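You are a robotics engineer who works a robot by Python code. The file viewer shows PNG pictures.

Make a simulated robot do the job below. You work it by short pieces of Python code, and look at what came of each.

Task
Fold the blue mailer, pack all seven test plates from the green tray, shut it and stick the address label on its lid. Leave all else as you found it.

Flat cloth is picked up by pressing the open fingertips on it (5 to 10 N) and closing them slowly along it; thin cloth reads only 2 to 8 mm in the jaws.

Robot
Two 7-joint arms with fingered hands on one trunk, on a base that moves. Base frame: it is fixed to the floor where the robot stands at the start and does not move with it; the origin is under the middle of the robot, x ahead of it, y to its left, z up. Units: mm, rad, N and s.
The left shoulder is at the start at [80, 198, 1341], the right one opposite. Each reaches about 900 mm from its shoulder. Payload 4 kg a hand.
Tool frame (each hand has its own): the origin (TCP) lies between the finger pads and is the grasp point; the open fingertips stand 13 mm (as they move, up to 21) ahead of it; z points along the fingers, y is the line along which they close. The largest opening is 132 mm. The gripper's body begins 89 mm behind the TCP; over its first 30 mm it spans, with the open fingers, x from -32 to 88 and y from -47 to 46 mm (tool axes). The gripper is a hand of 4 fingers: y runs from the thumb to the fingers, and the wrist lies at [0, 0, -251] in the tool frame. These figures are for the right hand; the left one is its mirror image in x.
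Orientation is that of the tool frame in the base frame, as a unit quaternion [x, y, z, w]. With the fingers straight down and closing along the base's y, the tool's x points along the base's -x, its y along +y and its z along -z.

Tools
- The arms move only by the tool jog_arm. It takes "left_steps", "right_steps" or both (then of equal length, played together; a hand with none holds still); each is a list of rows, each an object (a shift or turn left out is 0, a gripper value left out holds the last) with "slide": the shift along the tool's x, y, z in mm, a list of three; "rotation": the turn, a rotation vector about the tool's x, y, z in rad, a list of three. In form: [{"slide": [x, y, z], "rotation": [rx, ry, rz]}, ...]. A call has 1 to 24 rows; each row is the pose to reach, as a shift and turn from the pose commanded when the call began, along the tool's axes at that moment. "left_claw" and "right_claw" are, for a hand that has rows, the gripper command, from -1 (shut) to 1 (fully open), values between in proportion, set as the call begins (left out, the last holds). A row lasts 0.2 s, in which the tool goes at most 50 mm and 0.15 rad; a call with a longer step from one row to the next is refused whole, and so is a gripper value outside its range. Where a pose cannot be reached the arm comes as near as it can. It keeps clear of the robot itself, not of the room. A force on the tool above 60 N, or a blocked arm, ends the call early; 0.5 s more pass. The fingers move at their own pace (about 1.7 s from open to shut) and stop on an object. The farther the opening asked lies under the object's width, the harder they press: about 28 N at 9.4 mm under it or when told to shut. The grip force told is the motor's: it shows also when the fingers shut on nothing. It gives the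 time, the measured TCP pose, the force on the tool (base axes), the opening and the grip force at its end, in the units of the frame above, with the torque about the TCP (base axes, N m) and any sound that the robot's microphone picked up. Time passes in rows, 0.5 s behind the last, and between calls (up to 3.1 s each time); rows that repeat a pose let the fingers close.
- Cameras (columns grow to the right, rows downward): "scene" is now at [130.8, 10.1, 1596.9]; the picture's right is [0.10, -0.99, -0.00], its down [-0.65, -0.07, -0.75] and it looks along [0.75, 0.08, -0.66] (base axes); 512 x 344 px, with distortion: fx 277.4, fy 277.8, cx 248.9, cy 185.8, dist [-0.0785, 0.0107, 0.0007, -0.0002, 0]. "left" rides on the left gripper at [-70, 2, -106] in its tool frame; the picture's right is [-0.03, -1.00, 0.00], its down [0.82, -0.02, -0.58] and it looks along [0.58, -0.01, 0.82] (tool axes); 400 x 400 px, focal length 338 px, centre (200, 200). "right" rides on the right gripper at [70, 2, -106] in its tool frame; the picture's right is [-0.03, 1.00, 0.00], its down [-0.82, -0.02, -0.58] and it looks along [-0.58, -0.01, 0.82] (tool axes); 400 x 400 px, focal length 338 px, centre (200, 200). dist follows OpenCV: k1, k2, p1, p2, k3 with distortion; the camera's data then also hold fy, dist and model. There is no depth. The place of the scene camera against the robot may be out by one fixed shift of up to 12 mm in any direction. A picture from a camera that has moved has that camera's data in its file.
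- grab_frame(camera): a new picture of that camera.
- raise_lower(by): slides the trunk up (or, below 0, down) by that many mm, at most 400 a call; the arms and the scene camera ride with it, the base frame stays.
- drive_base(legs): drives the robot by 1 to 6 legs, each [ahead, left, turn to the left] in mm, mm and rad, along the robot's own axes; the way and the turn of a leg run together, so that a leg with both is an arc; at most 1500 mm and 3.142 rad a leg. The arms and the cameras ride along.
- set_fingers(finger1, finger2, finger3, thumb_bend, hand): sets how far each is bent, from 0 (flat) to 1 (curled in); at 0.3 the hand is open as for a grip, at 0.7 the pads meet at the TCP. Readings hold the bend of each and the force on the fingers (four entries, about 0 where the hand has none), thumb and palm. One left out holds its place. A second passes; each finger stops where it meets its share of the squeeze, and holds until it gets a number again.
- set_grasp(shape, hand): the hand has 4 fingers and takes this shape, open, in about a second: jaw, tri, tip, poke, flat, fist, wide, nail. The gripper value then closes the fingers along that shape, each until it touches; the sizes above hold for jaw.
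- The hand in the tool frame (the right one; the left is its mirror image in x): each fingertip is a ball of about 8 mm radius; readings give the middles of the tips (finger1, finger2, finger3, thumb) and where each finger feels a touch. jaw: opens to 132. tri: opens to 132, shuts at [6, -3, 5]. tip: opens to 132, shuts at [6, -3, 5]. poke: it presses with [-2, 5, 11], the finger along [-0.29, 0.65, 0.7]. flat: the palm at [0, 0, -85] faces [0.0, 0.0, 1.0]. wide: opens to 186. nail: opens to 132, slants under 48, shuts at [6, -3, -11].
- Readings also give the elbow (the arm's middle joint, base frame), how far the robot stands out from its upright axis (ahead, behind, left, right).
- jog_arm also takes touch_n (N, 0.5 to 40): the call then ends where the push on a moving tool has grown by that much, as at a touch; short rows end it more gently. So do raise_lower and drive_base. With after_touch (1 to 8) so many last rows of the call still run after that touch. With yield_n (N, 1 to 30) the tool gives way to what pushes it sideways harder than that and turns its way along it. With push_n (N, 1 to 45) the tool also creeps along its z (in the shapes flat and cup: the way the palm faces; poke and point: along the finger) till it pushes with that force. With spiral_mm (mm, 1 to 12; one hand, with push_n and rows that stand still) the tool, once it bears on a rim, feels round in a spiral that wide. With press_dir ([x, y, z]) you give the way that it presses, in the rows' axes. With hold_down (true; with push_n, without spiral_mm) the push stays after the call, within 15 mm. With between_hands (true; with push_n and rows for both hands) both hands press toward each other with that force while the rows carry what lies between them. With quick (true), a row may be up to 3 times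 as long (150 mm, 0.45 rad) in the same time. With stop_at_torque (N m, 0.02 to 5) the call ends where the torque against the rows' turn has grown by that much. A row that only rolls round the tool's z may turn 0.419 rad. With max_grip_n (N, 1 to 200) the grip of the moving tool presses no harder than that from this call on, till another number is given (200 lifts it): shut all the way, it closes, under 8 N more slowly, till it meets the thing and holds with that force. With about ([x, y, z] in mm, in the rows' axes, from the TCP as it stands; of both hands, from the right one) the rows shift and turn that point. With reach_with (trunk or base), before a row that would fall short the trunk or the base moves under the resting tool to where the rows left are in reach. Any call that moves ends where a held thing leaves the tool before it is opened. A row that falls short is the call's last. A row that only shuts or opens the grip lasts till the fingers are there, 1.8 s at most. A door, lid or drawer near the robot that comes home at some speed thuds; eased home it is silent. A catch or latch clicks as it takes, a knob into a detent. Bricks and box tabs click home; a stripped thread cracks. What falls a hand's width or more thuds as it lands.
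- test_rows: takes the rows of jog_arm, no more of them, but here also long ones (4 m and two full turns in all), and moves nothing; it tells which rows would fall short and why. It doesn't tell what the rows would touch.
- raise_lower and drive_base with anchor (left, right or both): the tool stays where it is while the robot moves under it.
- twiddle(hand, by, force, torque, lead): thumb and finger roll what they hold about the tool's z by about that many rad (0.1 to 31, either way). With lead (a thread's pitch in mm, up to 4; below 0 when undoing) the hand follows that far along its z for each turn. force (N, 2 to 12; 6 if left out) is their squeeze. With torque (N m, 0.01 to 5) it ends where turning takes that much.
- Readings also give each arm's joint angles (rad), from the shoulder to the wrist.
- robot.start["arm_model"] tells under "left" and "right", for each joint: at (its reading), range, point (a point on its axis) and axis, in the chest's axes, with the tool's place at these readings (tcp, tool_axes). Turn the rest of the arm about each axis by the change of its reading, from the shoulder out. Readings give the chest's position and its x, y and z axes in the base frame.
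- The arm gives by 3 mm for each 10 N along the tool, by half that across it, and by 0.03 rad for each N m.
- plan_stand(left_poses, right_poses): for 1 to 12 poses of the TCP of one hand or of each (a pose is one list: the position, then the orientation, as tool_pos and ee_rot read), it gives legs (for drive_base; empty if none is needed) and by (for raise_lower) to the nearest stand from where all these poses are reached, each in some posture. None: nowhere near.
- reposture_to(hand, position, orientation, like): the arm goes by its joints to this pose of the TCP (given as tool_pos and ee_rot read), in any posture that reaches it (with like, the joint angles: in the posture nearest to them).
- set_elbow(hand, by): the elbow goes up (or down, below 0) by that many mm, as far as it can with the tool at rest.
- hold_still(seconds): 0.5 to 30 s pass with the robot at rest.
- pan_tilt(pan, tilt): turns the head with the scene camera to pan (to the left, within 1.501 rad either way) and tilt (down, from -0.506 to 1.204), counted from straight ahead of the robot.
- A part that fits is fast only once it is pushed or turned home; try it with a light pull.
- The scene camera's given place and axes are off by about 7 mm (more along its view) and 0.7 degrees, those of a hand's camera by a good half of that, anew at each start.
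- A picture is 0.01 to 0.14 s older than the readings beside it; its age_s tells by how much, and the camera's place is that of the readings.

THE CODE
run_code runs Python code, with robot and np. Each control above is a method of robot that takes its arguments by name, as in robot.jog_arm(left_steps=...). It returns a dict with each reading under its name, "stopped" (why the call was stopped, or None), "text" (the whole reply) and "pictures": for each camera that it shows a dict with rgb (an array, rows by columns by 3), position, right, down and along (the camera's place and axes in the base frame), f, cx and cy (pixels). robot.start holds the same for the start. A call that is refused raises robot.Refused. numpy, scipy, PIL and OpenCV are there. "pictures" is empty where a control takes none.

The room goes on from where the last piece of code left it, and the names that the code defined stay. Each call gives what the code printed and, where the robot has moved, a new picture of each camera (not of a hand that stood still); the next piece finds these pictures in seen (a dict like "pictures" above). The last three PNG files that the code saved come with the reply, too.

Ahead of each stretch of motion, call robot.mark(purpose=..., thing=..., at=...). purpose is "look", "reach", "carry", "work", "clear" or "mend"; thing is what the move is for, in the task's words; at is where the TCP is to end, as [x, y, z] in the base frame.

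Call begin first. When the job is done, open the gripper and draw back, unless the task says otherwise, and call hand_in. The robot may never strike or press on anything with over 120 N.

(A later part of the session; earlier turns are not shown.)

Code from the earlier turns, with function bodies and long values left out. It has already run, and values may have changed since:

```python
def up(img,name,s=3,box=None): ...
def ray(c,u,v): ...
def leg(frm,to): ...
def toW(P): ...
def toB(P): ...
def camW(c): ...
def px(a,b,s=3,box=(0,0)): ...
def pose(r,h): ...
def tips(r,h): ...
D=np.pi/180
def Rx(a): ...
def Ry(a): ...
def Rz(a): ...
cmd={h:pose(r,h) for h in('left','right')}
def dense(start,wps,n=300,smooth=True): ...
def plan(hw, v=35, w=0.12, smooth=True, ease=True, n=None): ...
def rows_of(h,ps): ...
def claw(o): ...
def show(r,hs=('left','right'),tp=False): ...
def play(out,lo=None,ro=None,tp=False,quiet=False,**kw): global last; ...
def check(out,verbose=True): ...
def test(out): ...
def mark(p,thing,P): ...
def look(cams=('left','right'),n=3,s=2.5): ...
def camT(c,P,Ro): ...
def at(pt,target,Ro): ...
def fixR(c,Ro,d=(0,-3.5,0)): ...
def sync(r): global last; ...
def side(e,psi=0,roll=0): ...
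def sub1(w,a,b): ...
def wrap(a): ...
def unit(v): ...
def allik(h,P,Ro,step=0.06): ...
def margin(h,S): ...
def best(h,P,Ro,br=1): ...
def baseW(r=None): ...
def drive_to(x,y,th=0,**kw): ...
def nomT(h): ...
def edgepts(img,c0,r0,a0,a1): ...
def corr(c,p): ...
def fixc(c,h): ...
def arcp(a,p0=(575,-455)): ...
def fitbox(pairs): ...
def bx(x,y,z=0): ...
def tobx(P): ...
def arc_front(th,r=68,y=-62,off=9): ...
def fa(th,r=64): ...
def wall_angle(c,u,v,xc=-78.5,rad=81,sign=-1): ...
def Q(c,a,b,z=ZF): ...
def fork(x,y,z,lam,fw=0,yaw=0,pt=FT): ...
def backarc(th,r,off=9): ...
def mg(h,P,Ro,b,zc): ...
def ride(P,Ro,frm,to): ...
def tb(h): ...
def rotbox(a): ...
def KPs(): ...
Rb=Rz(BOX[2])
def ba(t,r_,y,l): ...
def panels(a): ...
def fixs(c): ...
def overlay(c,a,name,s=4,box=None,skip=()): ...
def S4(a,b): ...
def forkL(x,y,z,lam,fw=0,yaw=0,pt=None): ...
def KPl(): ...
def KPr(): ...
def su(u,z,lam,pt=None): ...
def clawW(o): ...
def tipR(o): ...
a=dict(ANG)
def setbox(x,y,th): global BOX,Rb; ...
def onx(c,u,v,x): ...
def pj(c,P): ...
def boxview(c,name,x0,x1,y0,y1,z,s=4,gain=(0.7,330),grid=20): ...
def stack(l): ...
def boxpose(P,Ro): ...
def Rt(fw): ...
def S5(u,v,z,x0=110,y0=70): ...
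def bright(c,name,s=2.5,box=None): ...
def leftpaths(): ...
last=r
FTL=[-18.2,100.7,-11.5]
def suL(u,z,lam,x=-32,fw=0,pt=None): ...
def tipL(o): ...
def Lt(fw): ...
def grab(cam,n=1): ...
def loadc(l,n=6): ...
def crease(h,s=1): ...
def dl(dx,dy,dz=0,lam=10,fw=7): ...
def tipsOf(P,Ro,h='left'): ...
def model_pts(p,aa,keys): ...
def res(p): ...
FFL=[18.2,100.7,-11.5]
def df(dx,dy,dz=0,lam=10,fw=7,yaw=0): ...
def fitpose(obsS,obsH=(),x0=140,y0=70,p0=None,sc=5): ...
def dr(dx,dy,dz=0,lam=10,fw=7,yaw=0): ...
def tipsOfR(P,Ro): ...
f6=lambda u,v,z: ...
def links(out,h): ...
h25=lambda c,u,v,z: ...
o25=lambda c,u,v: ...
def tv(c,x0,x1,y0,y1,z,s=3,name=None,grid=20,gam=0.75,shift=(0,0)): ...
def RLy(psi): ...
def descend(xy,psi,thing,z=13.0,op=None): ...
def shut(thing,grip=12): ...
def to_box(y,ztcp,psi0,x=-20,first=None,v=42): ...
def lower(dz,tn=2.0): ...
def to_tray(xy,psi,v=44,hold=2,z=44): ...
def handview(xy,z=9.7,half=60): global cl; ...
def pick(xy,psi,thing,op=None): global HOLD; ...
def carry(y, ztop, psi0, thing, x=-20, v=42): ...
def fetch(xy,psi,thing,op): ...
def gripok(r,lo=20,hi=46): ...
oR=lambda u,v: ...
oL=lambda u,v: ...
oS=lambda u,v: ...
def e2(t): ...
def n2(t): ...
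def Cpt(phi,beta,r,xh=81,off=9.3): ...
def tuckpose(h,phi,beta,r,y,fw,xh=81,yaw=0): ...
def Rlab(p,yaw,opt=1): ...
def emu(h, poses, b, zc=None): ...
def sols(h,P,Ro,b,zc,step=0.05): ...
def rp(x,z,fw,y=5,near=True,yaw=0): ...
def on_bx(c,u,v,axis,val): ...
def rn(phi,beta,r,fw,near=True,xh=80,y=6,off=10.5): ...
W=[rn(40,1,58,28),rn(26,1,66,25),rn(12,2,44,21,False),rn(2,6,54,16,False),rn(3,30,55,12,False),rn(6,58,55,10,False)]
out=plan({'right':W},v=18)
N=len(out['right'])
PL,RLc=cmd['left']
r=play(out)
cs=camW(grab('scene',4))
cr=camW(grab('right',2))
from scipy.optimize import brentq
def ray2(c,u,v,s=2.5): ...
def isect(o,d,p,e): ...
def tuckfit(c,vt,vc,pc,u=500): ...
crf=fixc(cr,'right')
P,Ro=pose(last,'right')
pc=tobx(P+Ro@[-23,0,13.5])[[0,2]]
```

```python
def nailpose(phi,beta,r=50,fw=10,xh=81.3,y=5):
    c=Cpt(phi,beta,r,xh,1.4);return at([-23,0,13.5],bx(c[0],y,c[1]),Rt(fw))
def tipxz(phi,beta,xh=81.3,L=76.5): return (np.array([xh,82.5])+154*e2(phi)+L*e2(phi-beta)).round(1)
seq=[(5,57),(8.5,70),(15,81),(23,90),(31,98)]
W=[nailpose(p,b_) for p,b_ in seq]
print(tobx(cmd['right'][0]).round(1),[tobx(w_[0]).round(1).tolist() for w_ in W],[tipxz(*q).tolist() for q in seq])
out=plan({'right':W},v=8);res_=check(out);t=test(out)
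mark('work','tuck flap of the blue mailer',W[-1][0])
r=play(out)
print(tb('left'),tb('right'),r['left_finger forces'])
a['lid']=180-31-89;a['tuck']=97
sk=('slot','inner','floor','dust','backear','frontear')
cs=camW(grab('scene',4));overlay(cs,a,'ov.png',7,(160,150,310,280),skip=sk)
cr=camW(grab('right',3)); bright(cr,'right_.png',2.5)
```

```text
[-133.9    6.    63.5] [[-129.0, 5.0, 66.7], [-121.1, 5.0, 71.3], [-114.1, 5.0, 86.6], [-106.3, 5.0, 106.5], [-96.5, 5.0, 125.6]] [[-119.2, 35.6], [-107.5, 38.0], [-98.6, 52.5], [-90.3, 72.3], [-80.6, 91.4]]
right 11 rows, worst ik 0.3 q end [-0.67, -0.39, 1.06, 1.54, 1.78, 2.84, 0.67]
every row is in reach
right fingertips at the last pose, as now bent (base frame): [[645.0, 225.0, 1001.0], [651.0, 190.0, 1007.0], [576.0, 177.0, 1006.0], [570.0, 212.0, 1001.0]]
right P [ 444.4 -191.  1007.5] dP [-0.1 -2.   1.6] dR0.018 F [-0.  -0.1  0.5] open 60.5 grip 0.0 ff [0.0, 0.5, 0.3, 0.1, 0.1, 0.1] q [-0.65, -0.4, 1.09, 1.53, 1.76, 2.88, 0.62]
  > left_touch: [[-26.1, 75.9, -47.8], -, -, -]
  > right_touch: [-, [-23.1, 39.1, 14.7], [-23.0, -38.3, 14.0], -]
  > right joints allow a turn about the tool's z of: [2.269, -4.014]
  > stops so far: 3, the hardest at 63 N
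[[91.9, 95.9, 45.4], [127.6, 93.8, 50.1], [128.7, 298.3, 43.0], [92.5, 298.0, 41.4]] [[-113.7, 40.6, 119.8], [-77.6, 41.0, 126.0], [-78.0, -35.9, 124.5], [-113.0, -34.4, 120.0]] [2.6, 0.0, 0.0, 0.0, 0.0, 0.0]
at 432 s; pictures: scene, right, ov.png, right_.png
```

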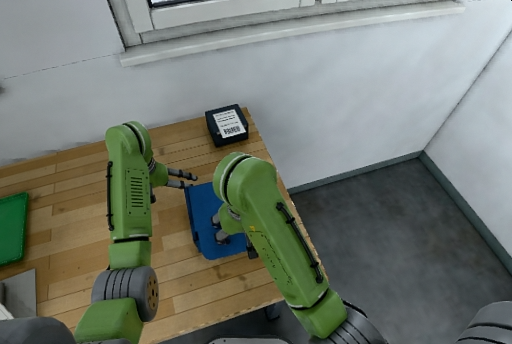

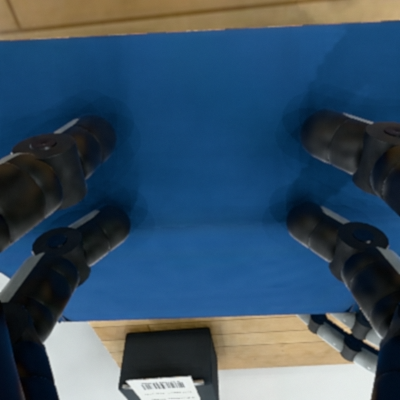

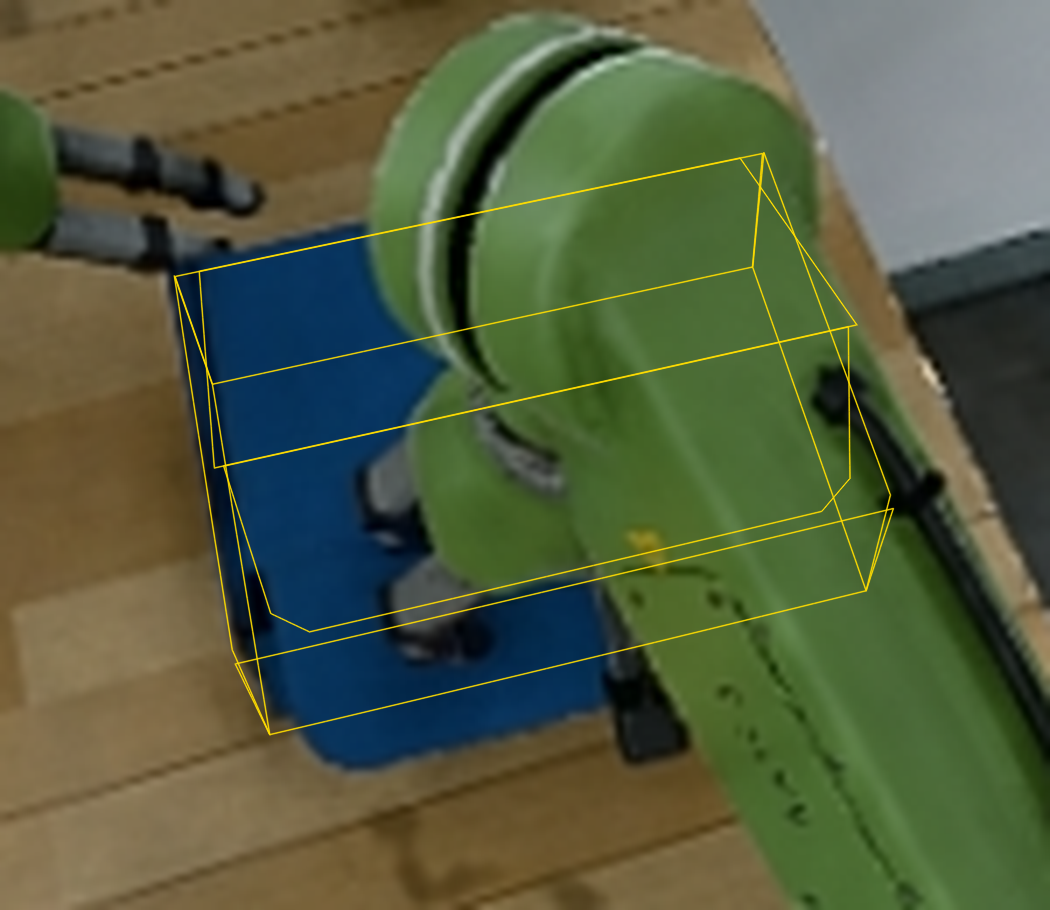

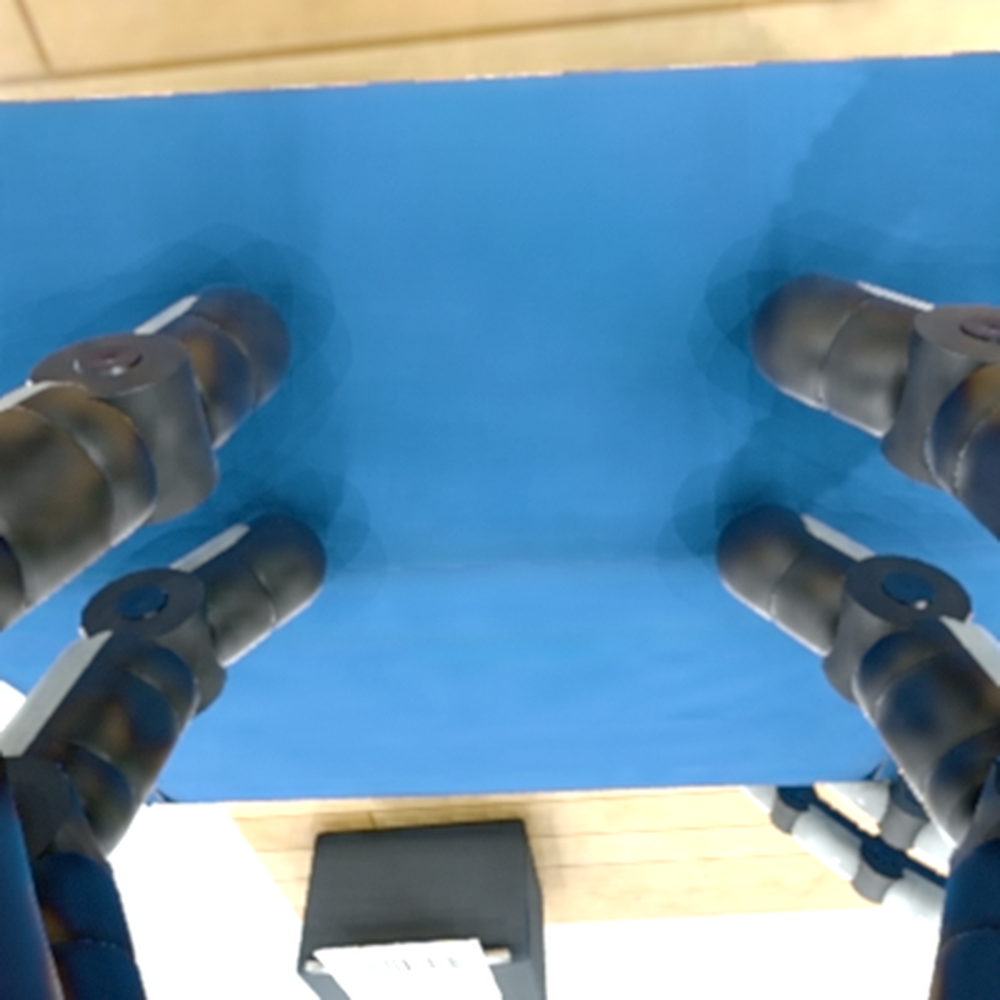

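```python
crf=fixc(cr,'right');P,Ro=pose(last,'right')
pc=tobx(P+Ro@[-23,0,14.2])[[0,2]];print(pc)
o,dt=ray2(crf,500,78);o,dc=ray2(crf,500,563);o,dh=ray2(crf,500,794)
for ang in (5,10,15,20,25,30):
    e=e2(-ang);T=isect(o,dt,pc,e);C=isect(o,dc,pc,e);print(ang,T.round(1),C.round(1),np.linalg.norm(T-C).round(1))
print('hinge ray at z 82,84,86',[isect(o,dh,np.array([0,z]),np.array([1.,0])).round(1).tolist() for z in(82,84,86)])
print('hinge ends',on_bx(crf,160/2.5-.5,802/2.5-.5,2,84).round(1),on_bx(crf,872/2.5-.5,779/2.5-.5,2,84).round(1))
print('tip ends',[on_bx(crf,u/2.5-.5,v/2.5-.5,2,93).round(1).tolist() for u,v in((0,102),(1000,52))])
cl=camW(grab('left',3));up(cl['rgb'],'z.png',8,(0,0,80,120))
print(last['left_touch'],tobx(pose(last,'left')[0]+pose(last,'left')[1]@np.array(last['left_touch'][0])).round(1))
```

```text
[-71.5 116.8]
5 [-143.   110.6] [-65.7 117.3] 77.5
10 [-141.1  104.6] [-66.2 117.8] 76.1
15 [-139.3   98.7] [-66.6 118.1] 75.2
20 [-137.5   92.8] [-67.  118.5] 75.0
25 [-135.7   86.9] [-67.3 118.8] 75.4
30 [-133.8   80.8] [-67.6 119.1] 76.4
hinge ray at z 82,84,86 [[85.9, 82.0], [82.0, 84.0], [78.1, 86.0]]
hinge ends [  82.1 -114.2   84. ] [ 77.7 115.1  84. ]
tip ends [[-136.0, -69.3, 93.0], [-139.4, 67.7, 93.0]]
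[[-26.1, 75.9, -47.8], None, None, None] [ 80.7 121.8  79.3]
at 432 s; pictures: z.png
```

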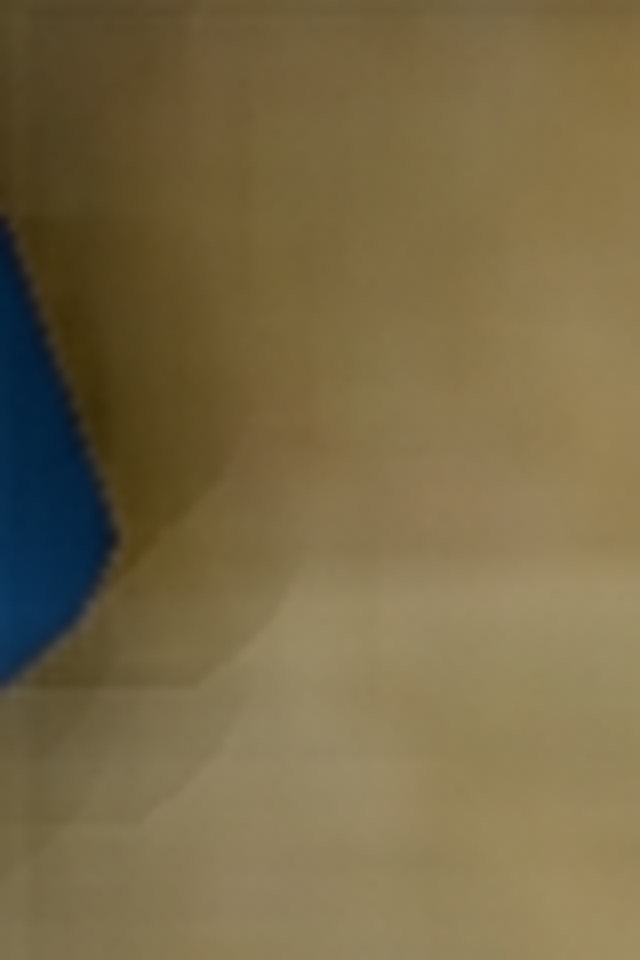

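```python
setbox(540.5,-199.6,-2.4)
XH,LL,LT=79.5,151.5,75.
def Cp(phi,beta,r,off=9.0): return np.array([XH,82.5])+LL*e2(phi)+r*e2(phi-beta)+off*n2(phi-beta)
def tipxz(phi,beta): return Cp(phi,beta,LT,0).round(1)
TZ=-4.
def pad(phi,beta,r=54,fw=10,y=0):
    c=Cp(phi,beta,r);return at([-18,0,TZ],bx(c[0],y,c[1]),Rt(fw))
print(tobx(cmd['right'][0]).round(1))
W=[pad(12.5,35,25,11),pad(9,36,54,11)]
print([tobx(w_[0]).round(1).tolist() for w_ in W])
out=plan({'right':W},n=9,ease=False);res_=check(out);t=test(out)
mark('mend','tuck flap of the blue mailer',W[-1][0])
r=play(out,ro=clawW(170))
print(r['right_fingertips'],tb('right'),r['left_finger forces'])
cs=camW(grab('scene',4));up(cs['rgb'],'ov.png',7,(160,150,310,280))
cr=camW(grab('right',3)); bright(cr,'right_.png',2.5)
```

```text
[-96.4   6.6 125.6]
[[-111.9, 0.0, 106.7], [-139.2, -0.0, 82.3]]
right 9 rows, worst ik 0.2 q end [-0.71, -0.44, 0.77, 1.85, 1.92, 2.68, 0.82]
every row is in reach
right fingertips at the last pose, as now bent (base frame): [[630.0, 267.0, 958.0], [637.0, 232.0, 964.0], [561.0, 217.0, 964.0], [555.0, 252.0, 957.0]]
right P [ 401.5 -197.4  966.1] dP [ 0.1 -3.7  3.5] dR0.015 F [0.2 0.1 0.3] open 171.8 grip 0.0 ff [0.1, 0.4, 0.3, 0.0, 0.1, 0.0] q [-0.7, -0.44, 0.8, 1.84, 1.88, 2.74, 0.77]
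  > left_touch: [[-26.2, 76.8, -47.6], -, -, -]
  > right joints allow a turn about the tool's z of: [2.269, -4.189]
  > stops so far: 3, the hardest at 63 N
[[18.8, 91.8, -7.0], [-17.8, 94.0, -7.0], [-18.1, -94.0, -6.3], [17.8, -92.2, -8.4]] [[-159.0, 88.1, 89.7], [-123.0, 90.3, 96.2], [-122.0, -97.7, 94.8], [-157.7, -95.9, 90.5]] [2.5, 0.1, 0.0, 0.0, 0.1, 0.0]
at 434 s; pictures: scene, right, ov.png, right_.png
```

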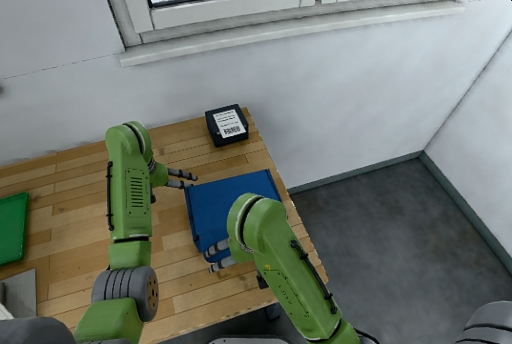

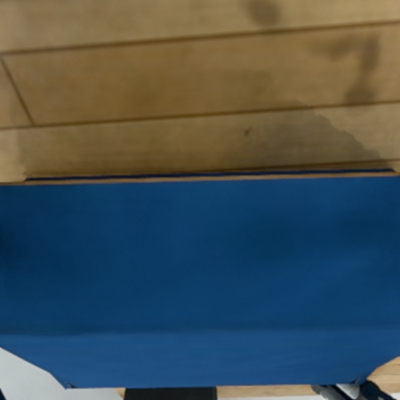

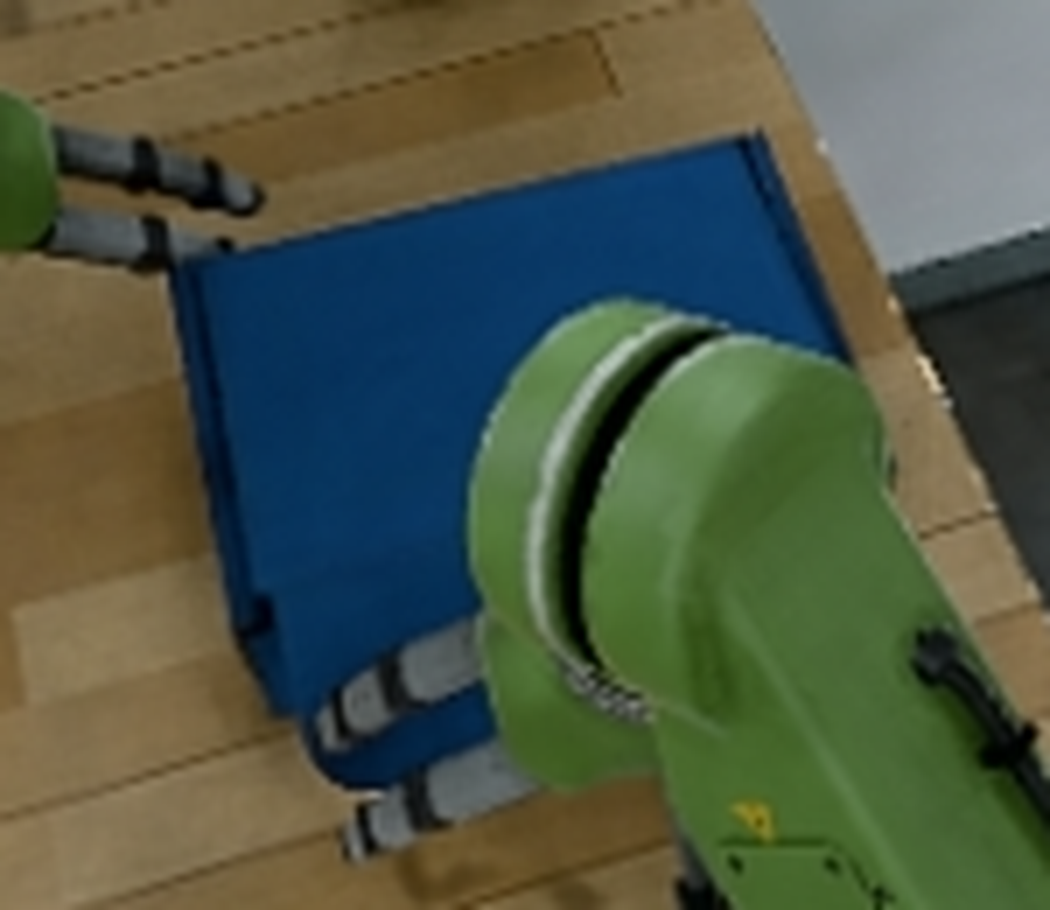

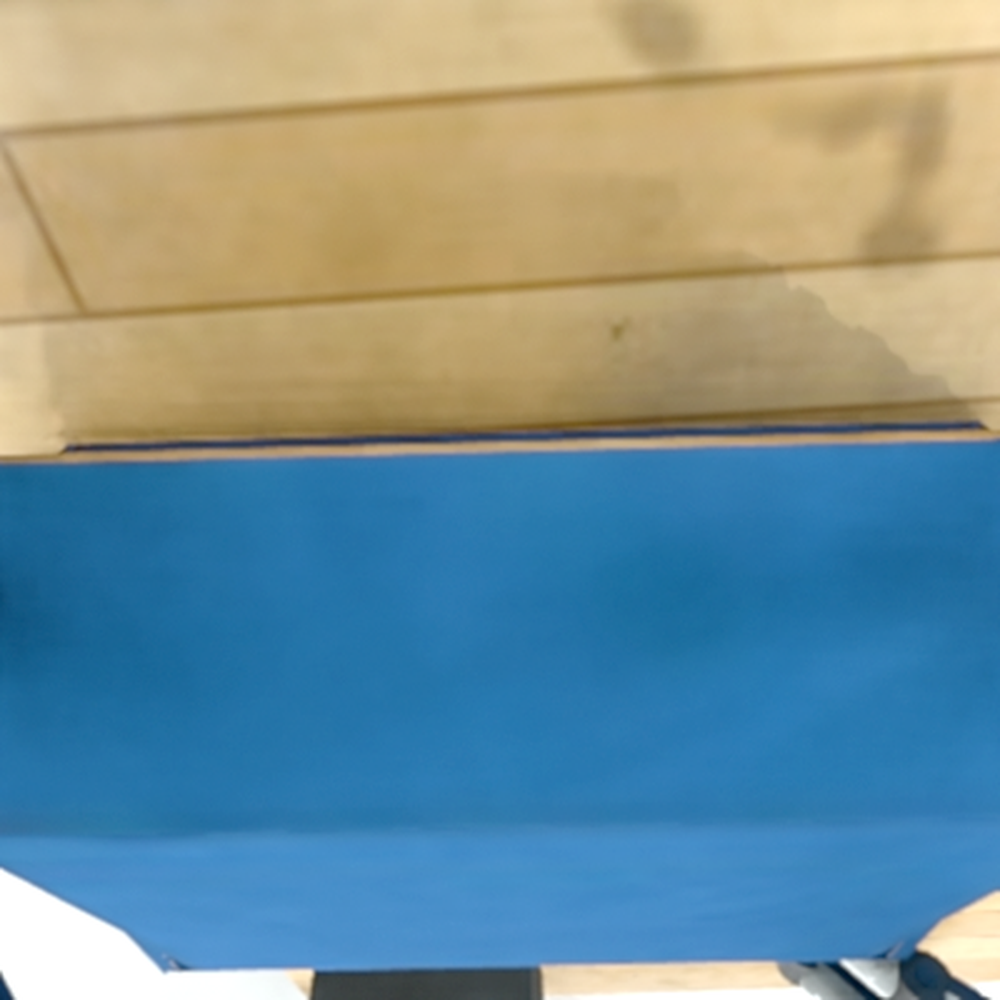

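```python
def state(c,vt,vc,L=75.,u=500,rb=7.8):
    T=np.array(tb('right'));b=(T[1]+T[2])[[0,2]]/2
    o,dt=ray2(c,u,vt);o,dc=ray2(c,u,vc);H=np.array([XH,83.8])
    for ang in range(10,91,5):
        e=e2(-ang);pc=b-rb*n2(-ang);Tp=isect(o,dt,pc,e);C=isect(o,dc,pc,e);ll=np.linalg.norm(C-H)
        if abs(ll-LL-1)<12: print(ang,'tip',Tp.round(1),'crease',C.round(1),'len %.1f lid %.1f phi %.1f r %.1f'%(np.linalg.norm(Tp-C),ll,np.degrees(np.arctan2(C[1]-H[1],H[0]-C[0])),np.linalg.norm(pc-C)))
crf=fixc(cr,'right');state(crf,452,828)
print('front bottom',on_bx(crf,65/2.5-.5,447/2.5-.5,2,0.5).round(1),on_bx(crf,985/2.5-.5,423/2.5-.5,2,0.5).round(1))
print('hinge',on_bx(crf,168/2.5-.5,970/2.5-.5,2,84).round(1),on_bx(crf,895/2.5-.5,958/2.5-.5,2,84).round(1))
```

```text
15 tip [-139.8   82.8] crease [-63.  103.4] len 79.6 lid 143.8 phi 7.8 r 59.5
20 tip [-138.6   81.3] crease [-69.7 106.4] len 73.3 lid 150.9 phi 8.6 r 53.3
25 tip [-137.4   80. ] crease [-75.3 108.9] len 68.5 lid 156.8 phi 9.2 r 48.4
30 tip [-136.2   78.6] crease [-80. 111.] len 64.8 lid 161.8 phi 9.7 r 44.6
front bottom [ -73.  -123.     0.5] [-73.6 123.4   0.5]
hinge [  80.2 -118.6   84. ] [ 82.3 118.4  84. ]
at 434 s; pictures: none, as the robot has not moved
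```

```python
TZ=-6.7
def pad(phi,beta,r=54,fw=11,y=3,dx=0,dz=-2):
    c=Cp(phi,beta,r);return at([-18,0,TZ],bx(c[0]+dx,y,c[1]+dz),Rt(fw))
seq=[(3,38),(5,55),(8,68),(13,77),(19,84)]
W=[pad(p,b_) for p,b_ in seq]
print([Cp(*q,54).round(0).tolist() for q in seq],[tipxz(*q).tolist() for q in seq])
out=plan({'right':W},v=8);res_=check(out);t=test(out)
mark('work','tuck flap of the blue mailer',W[-1][0])
r=play(out)
print(r['right_fingertips'],tb('right'),r['left_finger forces'])
cs=camW(grab('scene',4));up(cs['rgb'],'ov.png',7,(160,150,310,280))
cr=camW(grab('right',3)); bright(cr,'right_.png',2.5)
```

```text
[[-121.0, 67.0], [-113.0, 60.0], [-105.0, 61.0], [-100.0, 72.0], [-95.0, 87.0]] [[-133.2, 47.4], [-119.6, 38.3], [-108.0, 38.6], [-101.0, 49.2], [-95.4, 63.9]]
right 11 rows, worst ik 0.2 q end [-0.68, -0.3, 0.67, 1.81, 1.95, 2.65, 0.83]
every row is in reach
right fingertips at the last pose, as now bent (base frame): [[691.0, 252.0, 962.0], [700.0, 218.0, 968.0], [515.0, 182.0, 967.0], [509.0, 217.0, 962.0]]
right P [ 429.2 -194.2  957.2] dP [-0.4 -2.3  2.2] dR0.016 F [-1.5  0.2  1. ] open 170.7 grip 0.1 ff [0.0, 0.2, 0.2, 0.0, 0.1, 0.1] q [-0.67, -0.32, 0.71, 1.78, 1.93, 2.69, 0.79]
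  > left_touch: [[-25.5, 74.7, -50.5], -, -, -]
  > right_touch: [-, [-19.7, 91.9, 0.2], -, -]
  > right joints allow a turn about the tool's z of: [2.269, -4.189]
  > stops so far: 3, the hardest at 63 N
[[18.1, 92.9, -6.9], [-18.2, 91.9, -7.9], [-18.0, -93.0, -7.4], [17.8, -92.2, -8.4]] [[-130.6, 93.6, 80.8], [-95.0, 92.6, 88.1], [-94.9, -92.3, 87.1], [-130.4, -91.6, 81.8]] [2.4, 0.0, 0.0, 0.0, 0.1, 0.1]
at 437 s; pictures: scene, right, ov.png, right_.png
```

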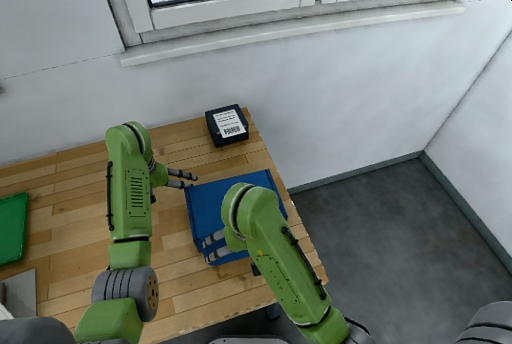

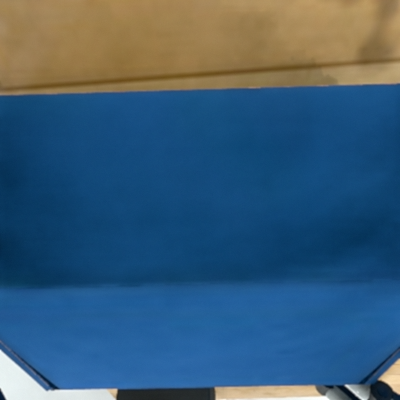

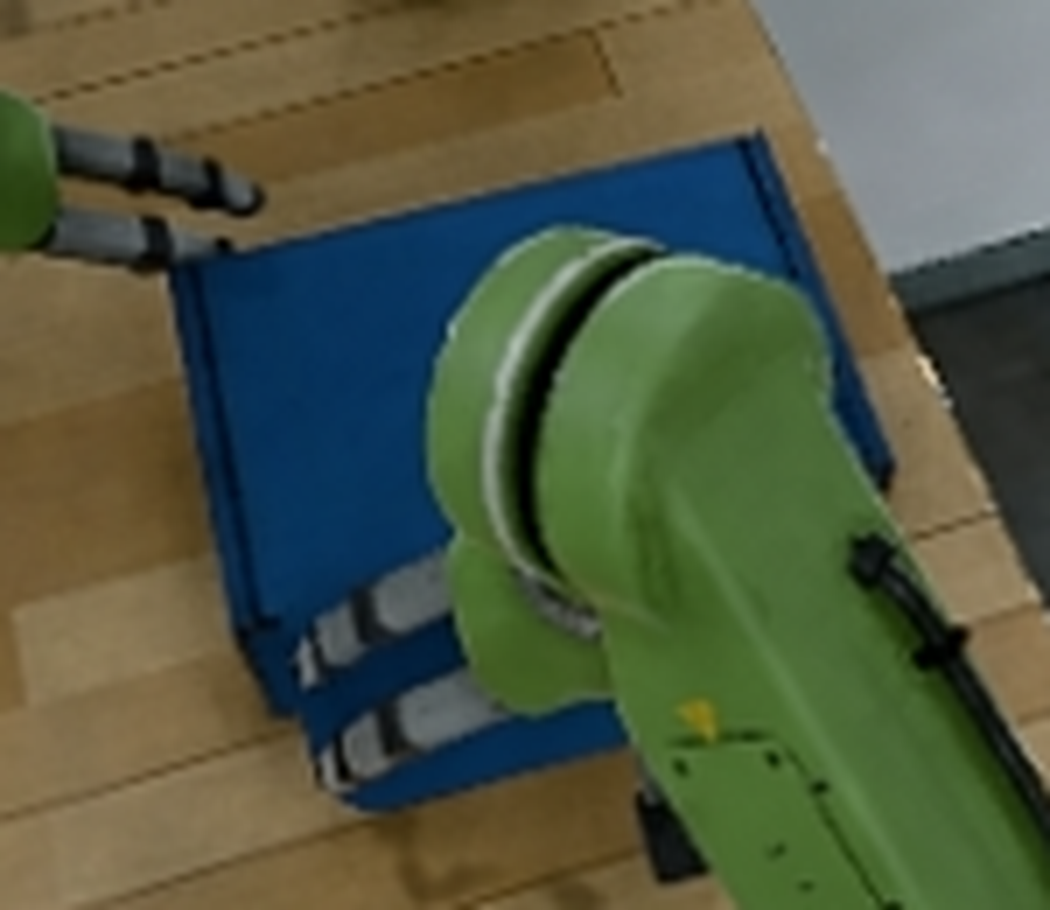

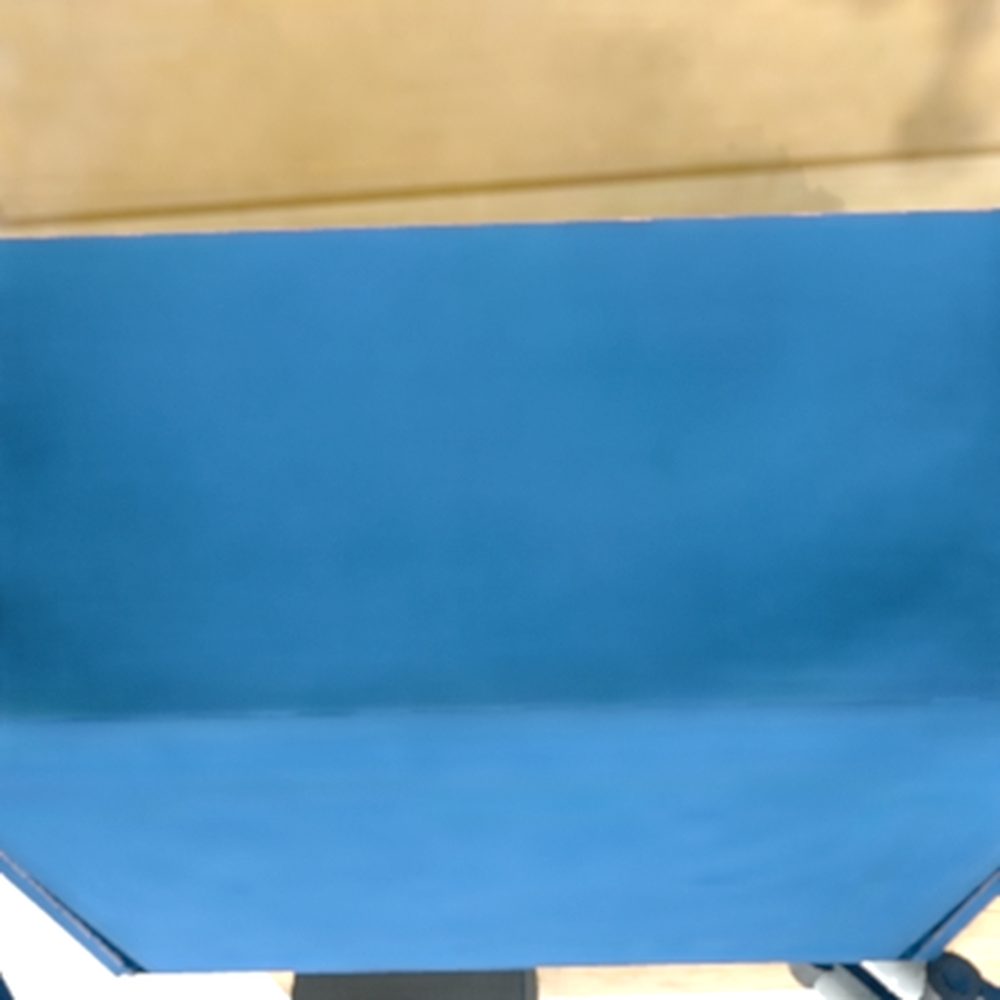

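```python
def ball(x,z,fw=10,y=2.5,dz=-2): return at([-18,0,-7],bx(x,y,z+dz),Rt(fw))
W=[ball(-125,93,10),ball(-150,97,9)]
out=plan({'right':W},v=11);res_=check(out);t=test(out)
if 'every row' in t['text']:
    mark('mend','tuck flap of the blue mailer',W[-1][0])
    r=play(out)
    print(tb('right'),r['left_finger forces'])
    cs=camW(grab('scene',4));up(cs['rgb'],'ov.png',7,(160,150,310,280))
    cr=camW(grab('right',3)); bright(cr,'right_.png',2.5)
```

```text
right 7 rows, worst ik 0.2 q end [-0.74, -0.52, 0.83, 1.88, 1.83, 2.79, 0.77]
every row is in reach
right fingertips at the last pose, as now bent (base frame): [[681.0, 307.0, 974.0], [686.0, 271.0, 979.0], [505.0, 236.0, 978.0], [498.0, 271.0, 974.0]]
right P [ 373.9 -192.3  970.1] dP [-0.1 -2.1  4.5] dR0.013 F [ 0.2  0.3 -0.1] open 171.8 grip 0.0 ff [0.0, 0.1, 0.1, 0.0, 0.0, 0.1] q [-0.73, -0.54, 0.87, 1.86, 1.82, 2.82, 0.74]
  > left_touch: [[-25.9, 75.2, -49.8], -, -, -]
  > right joints allow a turn about the tool's z of: [2.269, -4.189]
  > stops so far: 3, the hardest at 63 N
[[-185.9, 93.2, 94.5], [-150.1, 92.9, 100.3], [-149.7, -92.6, 99.2], [-185.3, -91.9, 95.0]] [1.9, 0.1, 0.0, 0.0, 0.1, 0.0]
at 439 s; pictures: scene, right, ov.png, right_.png
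```

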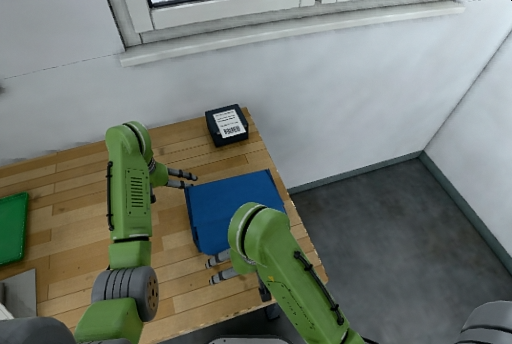

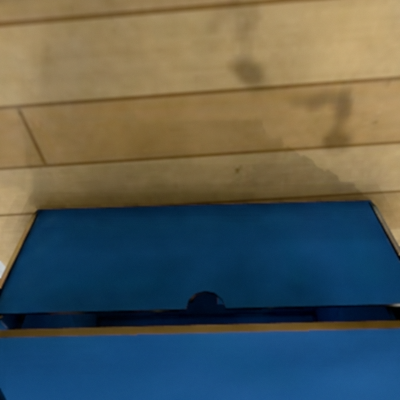

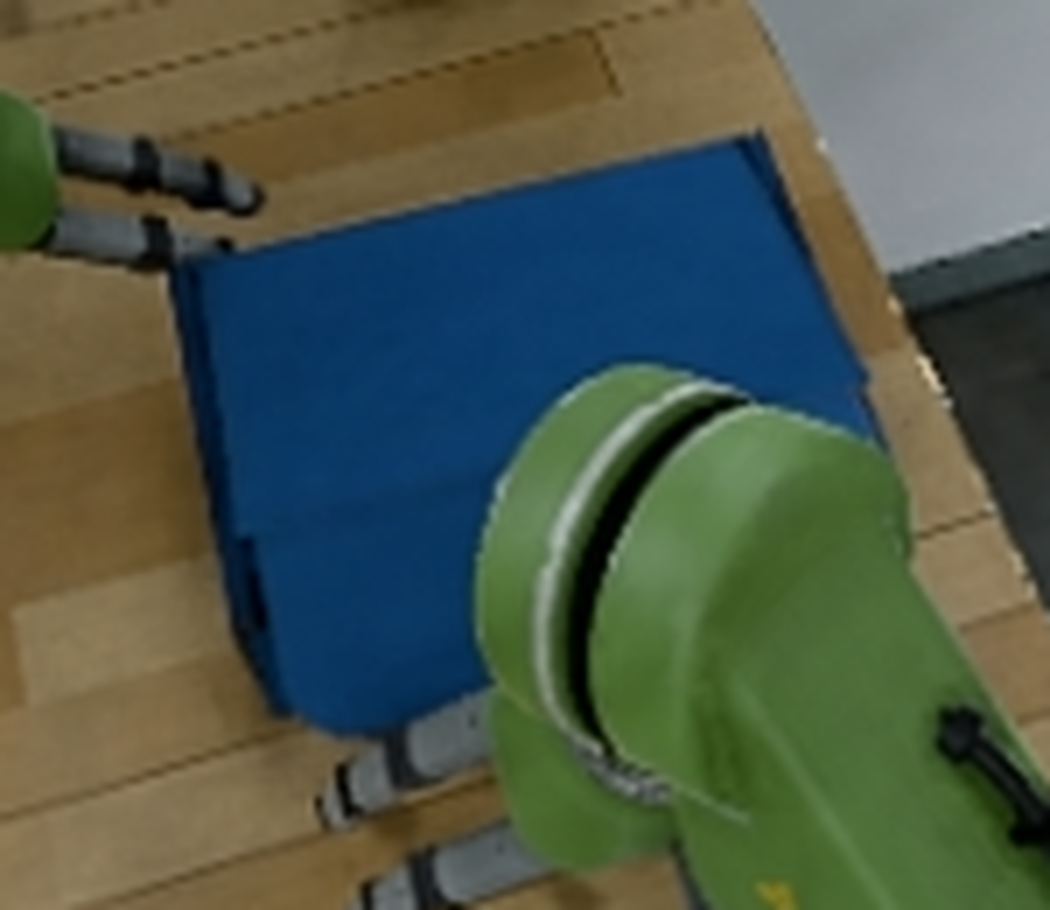

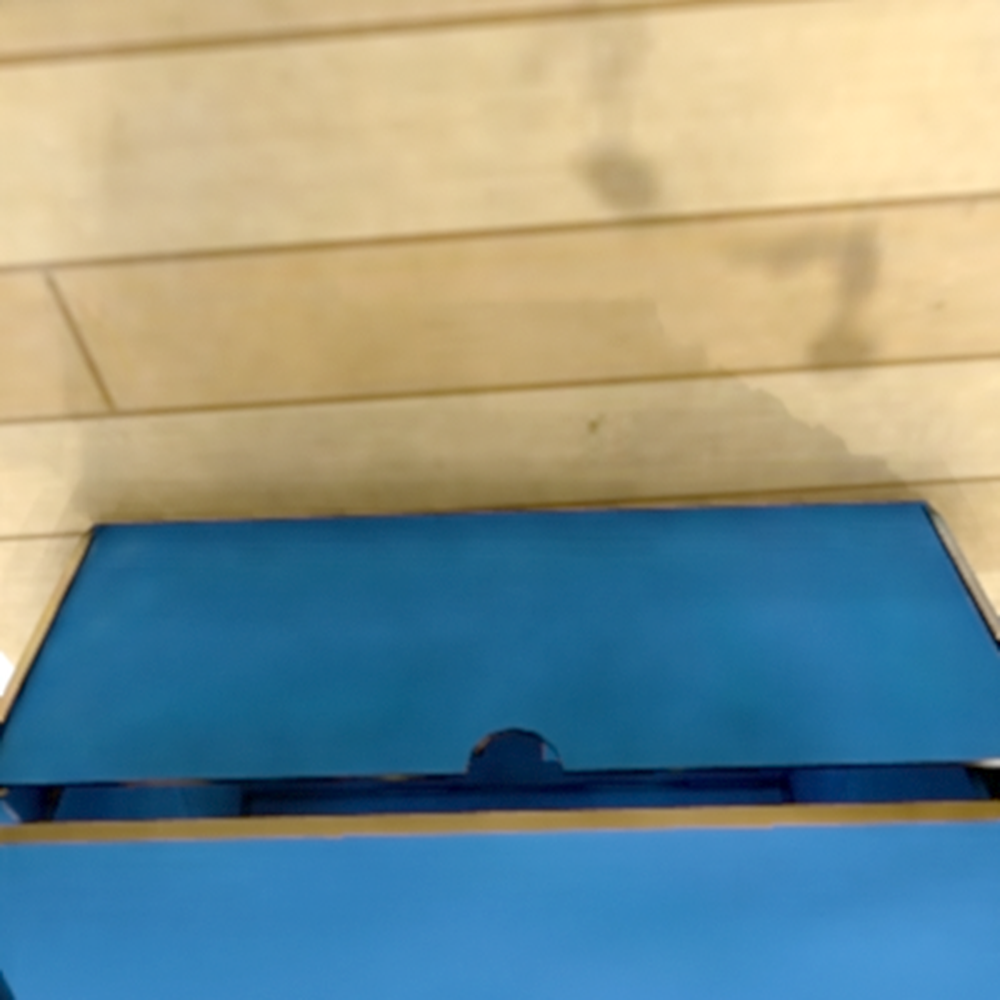

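```python
crf=fixc(cr,'right')
o,dt=ray2(crf,500,821);print(o.round(1))
H=np.array([XH,82.5])
for beta in (30,35,40,45):
    rad=np.sqrt(LL**2+LT**2+2*LL*LT*np.cos(beta*D));s=brentq(lambda s:np.linalg.norm(o+s*dt-H)-rad,0,300);T=o+s*dt
    ph=np.degrees(np.arctan2(T[1]-H[1],H[0]-T[0]))+np.degrees(np.arctan2(LT*np.sin(beta*D),LL+LT*np.cos(beta*D)))
    print(beta,'tip',T.round(1),'phi %.1f'%ph,'dist %.0f'%s)
for nm,(u,v,y) in {'lid L':(240,537,109),'lid R':(866,385,-109)}.items():
    o3,d3=ray(cs,160+u/7-.5,150+v/7-.5);ob=tobx(o3);db=Rb.T@d3
    s=brentq(lambda s:np.linalg.norm((ob+s*db)[[0,2]]-H)-LL,300,700);print(nm,(ob+s*db).round(1))
print('wall bottom',on_bx(crf,93/2.5-.5,525/2.5-.5,2,1).round(1),on_bx(crf,927/2.5-.5,502/2.5-.5,2,1).round(1))
o,dw=ray2(crf,400,776)
print('wall top',[isect(o,dw,np.array([0,z]),np.array([1.,0])).round(1).tolist() for z in(80,82,84)])
```

```text
[-244.   180.2]
30 tip [-135.8  125.9] phi 21.2 dist 121
35 tip [-133.6  124.8] phi 22.6 dist 124
40 tip [-131.   123.5] phi 24.0 dist 126
45 tip [-128.1  122. ] phi 25.3 dist 130
lid L [-62.2 106.7 136.2]
lid R [ -62.6 -110.5  135. ]
wall bottom [ -73.7 -120.9    1. ] [-74.1 122.5   1. ]
wall top [[-67.0, 80.0], [-70.5, 82.0], [-74.1, 84.0]]
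at 439 s; pictures: none, as the robot has not moved
```

```python
W=[ball(-146,112,11,dz=-3),ball(-112,110,11,dz=-3),ball(-75,103,10.5,dz=-3)]
out=plan({'right':W},v=8);res_=check(out);t=test(out)
if 'every row' in t['text']:
    mark('work','tuck flap of the blue mailer',W[-1][0])
    r=play(out)
    print(tb('right'),r['left_finger forces'])
    P,Ro=pose(r,'right');print([None if q is None else tobx(P+Ro@np.array(q)).round(1).tolist() for q in r.get('right_touch',[])])
    cs=camW(grab('scene',4));up(cs['rgb'],'ov.png',7,(160,150,310,280))
    cr=camW(grab('right',3)); bright(cr,'right_.png',2.5)
```

```text
right 12 rows, worst ik 0.2 q end [-0.65, -0.27, 0.75, 1.71, 1.9, 2.72, 0.75]
every row is in reach
right fingertips at the last pose, as now bent (base frame): [[695.0, 233.0, 977.0], [702.0, 198.0, 983.0], [519.0, 162.0, 982.0], [513.0, 197.0, 977.0]]
right P [ 448.  -196.   971.4] dP [-1.3 -2.8  1.3] dR0.017 F [-4.1  0.5  0.7] open 170.2 grip 0.1 ff [0.0, 2.4, 0.6, 0.0, 0.0, 0.0] q [-0.64, -0.29, 0.78, 1.7, 1.9, 2.74, 0.71]
  > left_touch: [[-26.0, 82.4, -43.7], -, -, -]
  > right_touch: [-, [-24.8, 87.0, -20.3], [-25.8, -86.4, -21.6], -]
  > right joints allow a turn about the tool's z of: [2.269, -4.189]
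  > stops so far: 3, the hardest at 63 N
[[-112.6, 92.3, 95.7], [-77.0, 92.3, 102.4], [-75.2, -93.2, 100.6], [-110.6, -92.8, 95.4]] [4.1, 0.0, 0.1, 0.0, 0.0, 0.0]
[None, [-72.6, 86.7, 116.2], [-70.0, -86.7, 116.0], None]
at 442 s; pictures: scene, right, ov.png, right_.png
```

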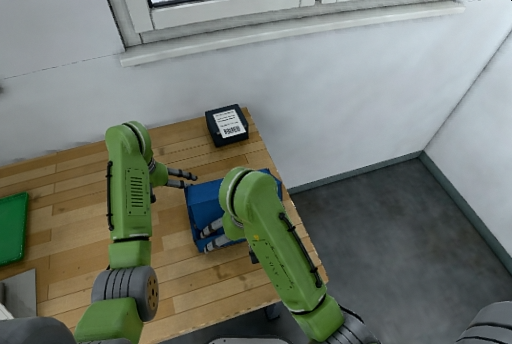

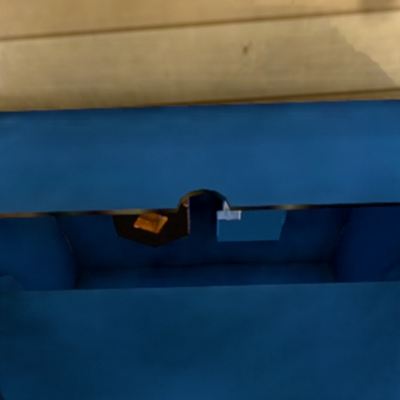

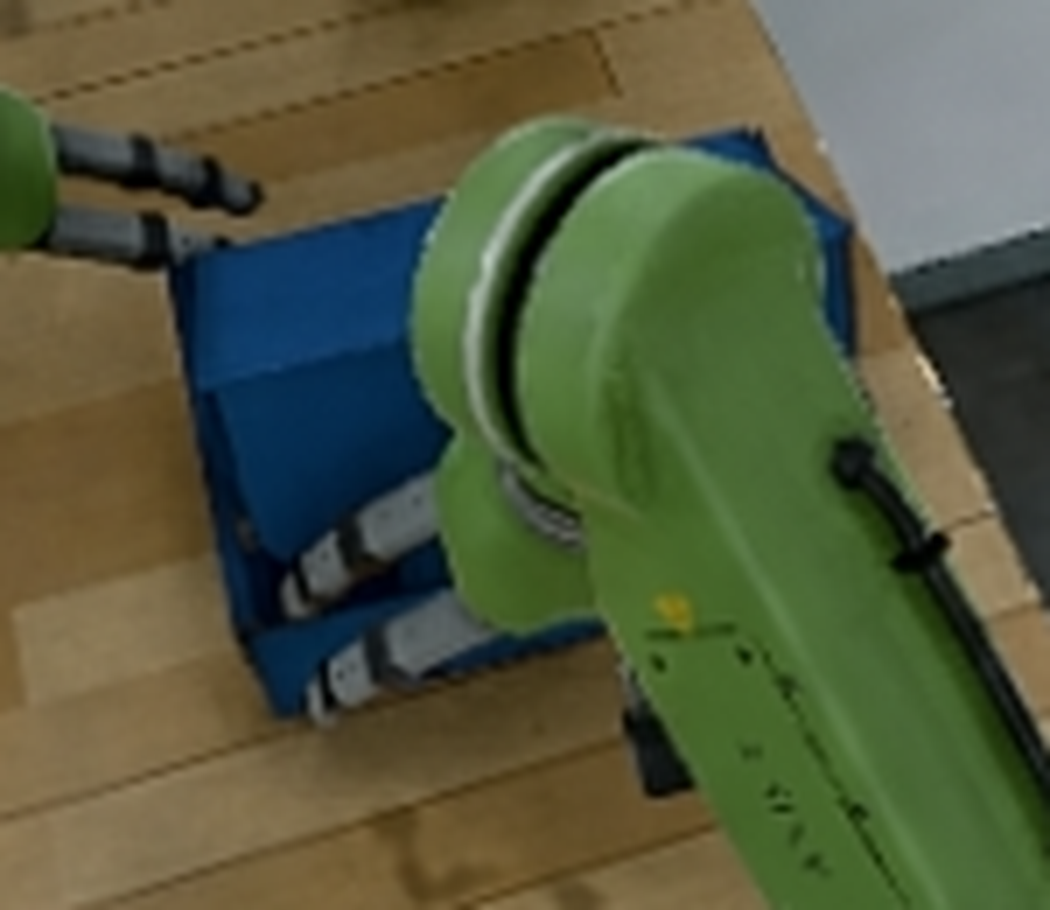

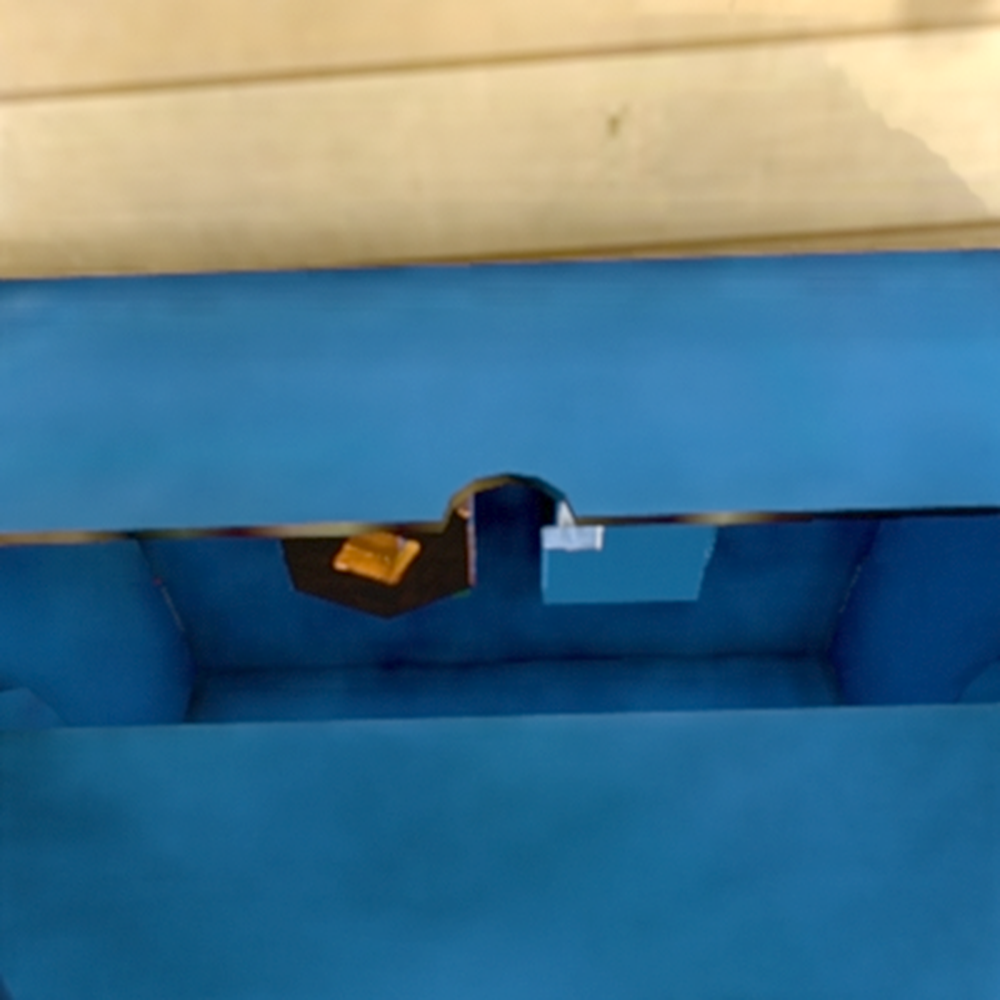

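```python
o1,d1=o.copy(),dw.copy()
crf=fixc(cr,'right')
o2,d2=ray2(crf,400,529)
print('wall top by two views',isect(o1,d1,o2,d2).round(1))
for v in (523,534):
    o2,d2=ray2(crf,400,v);print(v,[isect(o2,d2,np.array([0,z]),np.array([1.,0])).round(1).tolist() for z in(80,82,84,86)])
print('bottom',on_bx(crf,500/2.5-.5,263/2.5-.5,2,1).round(1))
o2,d2=ray2(crf,500,715);print('tip ray',[isect(o2,d2,np.array([x,0]),np.array([0,1.])).round(1).tolist() for x in(-74,-71,-68)])
print('notch width at z82',on_bx(crf,442/2.5-.5,522/2.5-.5,2,82).round(1),on_bx(crf,578/2.5-.5,517/2.5-.5,2,82).round(1))
for nm,(u,v,y) in {'lid L':(196,388,109),'lid R':(850,228,-109)}.items():
    o3,d3=ray(cs,160+u/7-.5,150+v/7-.5);ob=tobx(o3);db=Rb.T@d3
    s=brentq(lambda s:np.linalg.norm((ob+s*db)[[0,2]]-H)-LL,300,560);print(nm,(ob+s*db).round(1))
print(tb('left'))
```

```text
wall top by two views [-75.1  84.6]
523 [[-71.8, 80.0], [-73.9, 82.0], [-75.9, 84.0], [-77.9, 86.0]]
534 [[-69.1, 80.0], [-71.2, 82.0], [-73.3, 84.0], [-75.4, 86.0]]
bottom [-76.6  -0.6   1. ]
tip ray [[-74.0, 118.8], [-71.0, 116.9], [-68.0, 115.1]]
notch width at z82 [-73.9 -11.6  82. ] [-74.3  11.   82. ]
Traceback (most recent call last):
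  File "code217", line 12, in <module>
    s=brentq(lambda s:np.linalg.norm((ob+s*db)[[0,2]]-H)-LL,300,560);print(nm,(ob+s*db).round(1))
ValueError: f(a) and f(b) must have different signs
at 442 s; pictures: none, as the robot has not moved
```

```python
cs=grab('scene',3);cr=grab('right',3);cl=grab('left',3)
bright(cs,'s.png',2.5);bright(cr,'r.png',2);bright(cl,'l.png',2)
print(tb('right'),tb('left'))
print(FTL,FFL)
```

```text
[[-112.6, 92.3, 95.7], [-77.0, 92.3, 102.4], [-75.2, -93.2, 100.6], [-110.6, -92.8, 95.4]] [[94.7, 92.9, 46.5], [130.2, 91.1, 50.3], [135.1, 295.6, 43.0], [98.8, 295.9, 41.3]]
[-18.2, 100.7, -11.5] [18.2, 100.7, -11.5]
at 442 s; pictures: s.png, r.png, l.png
```

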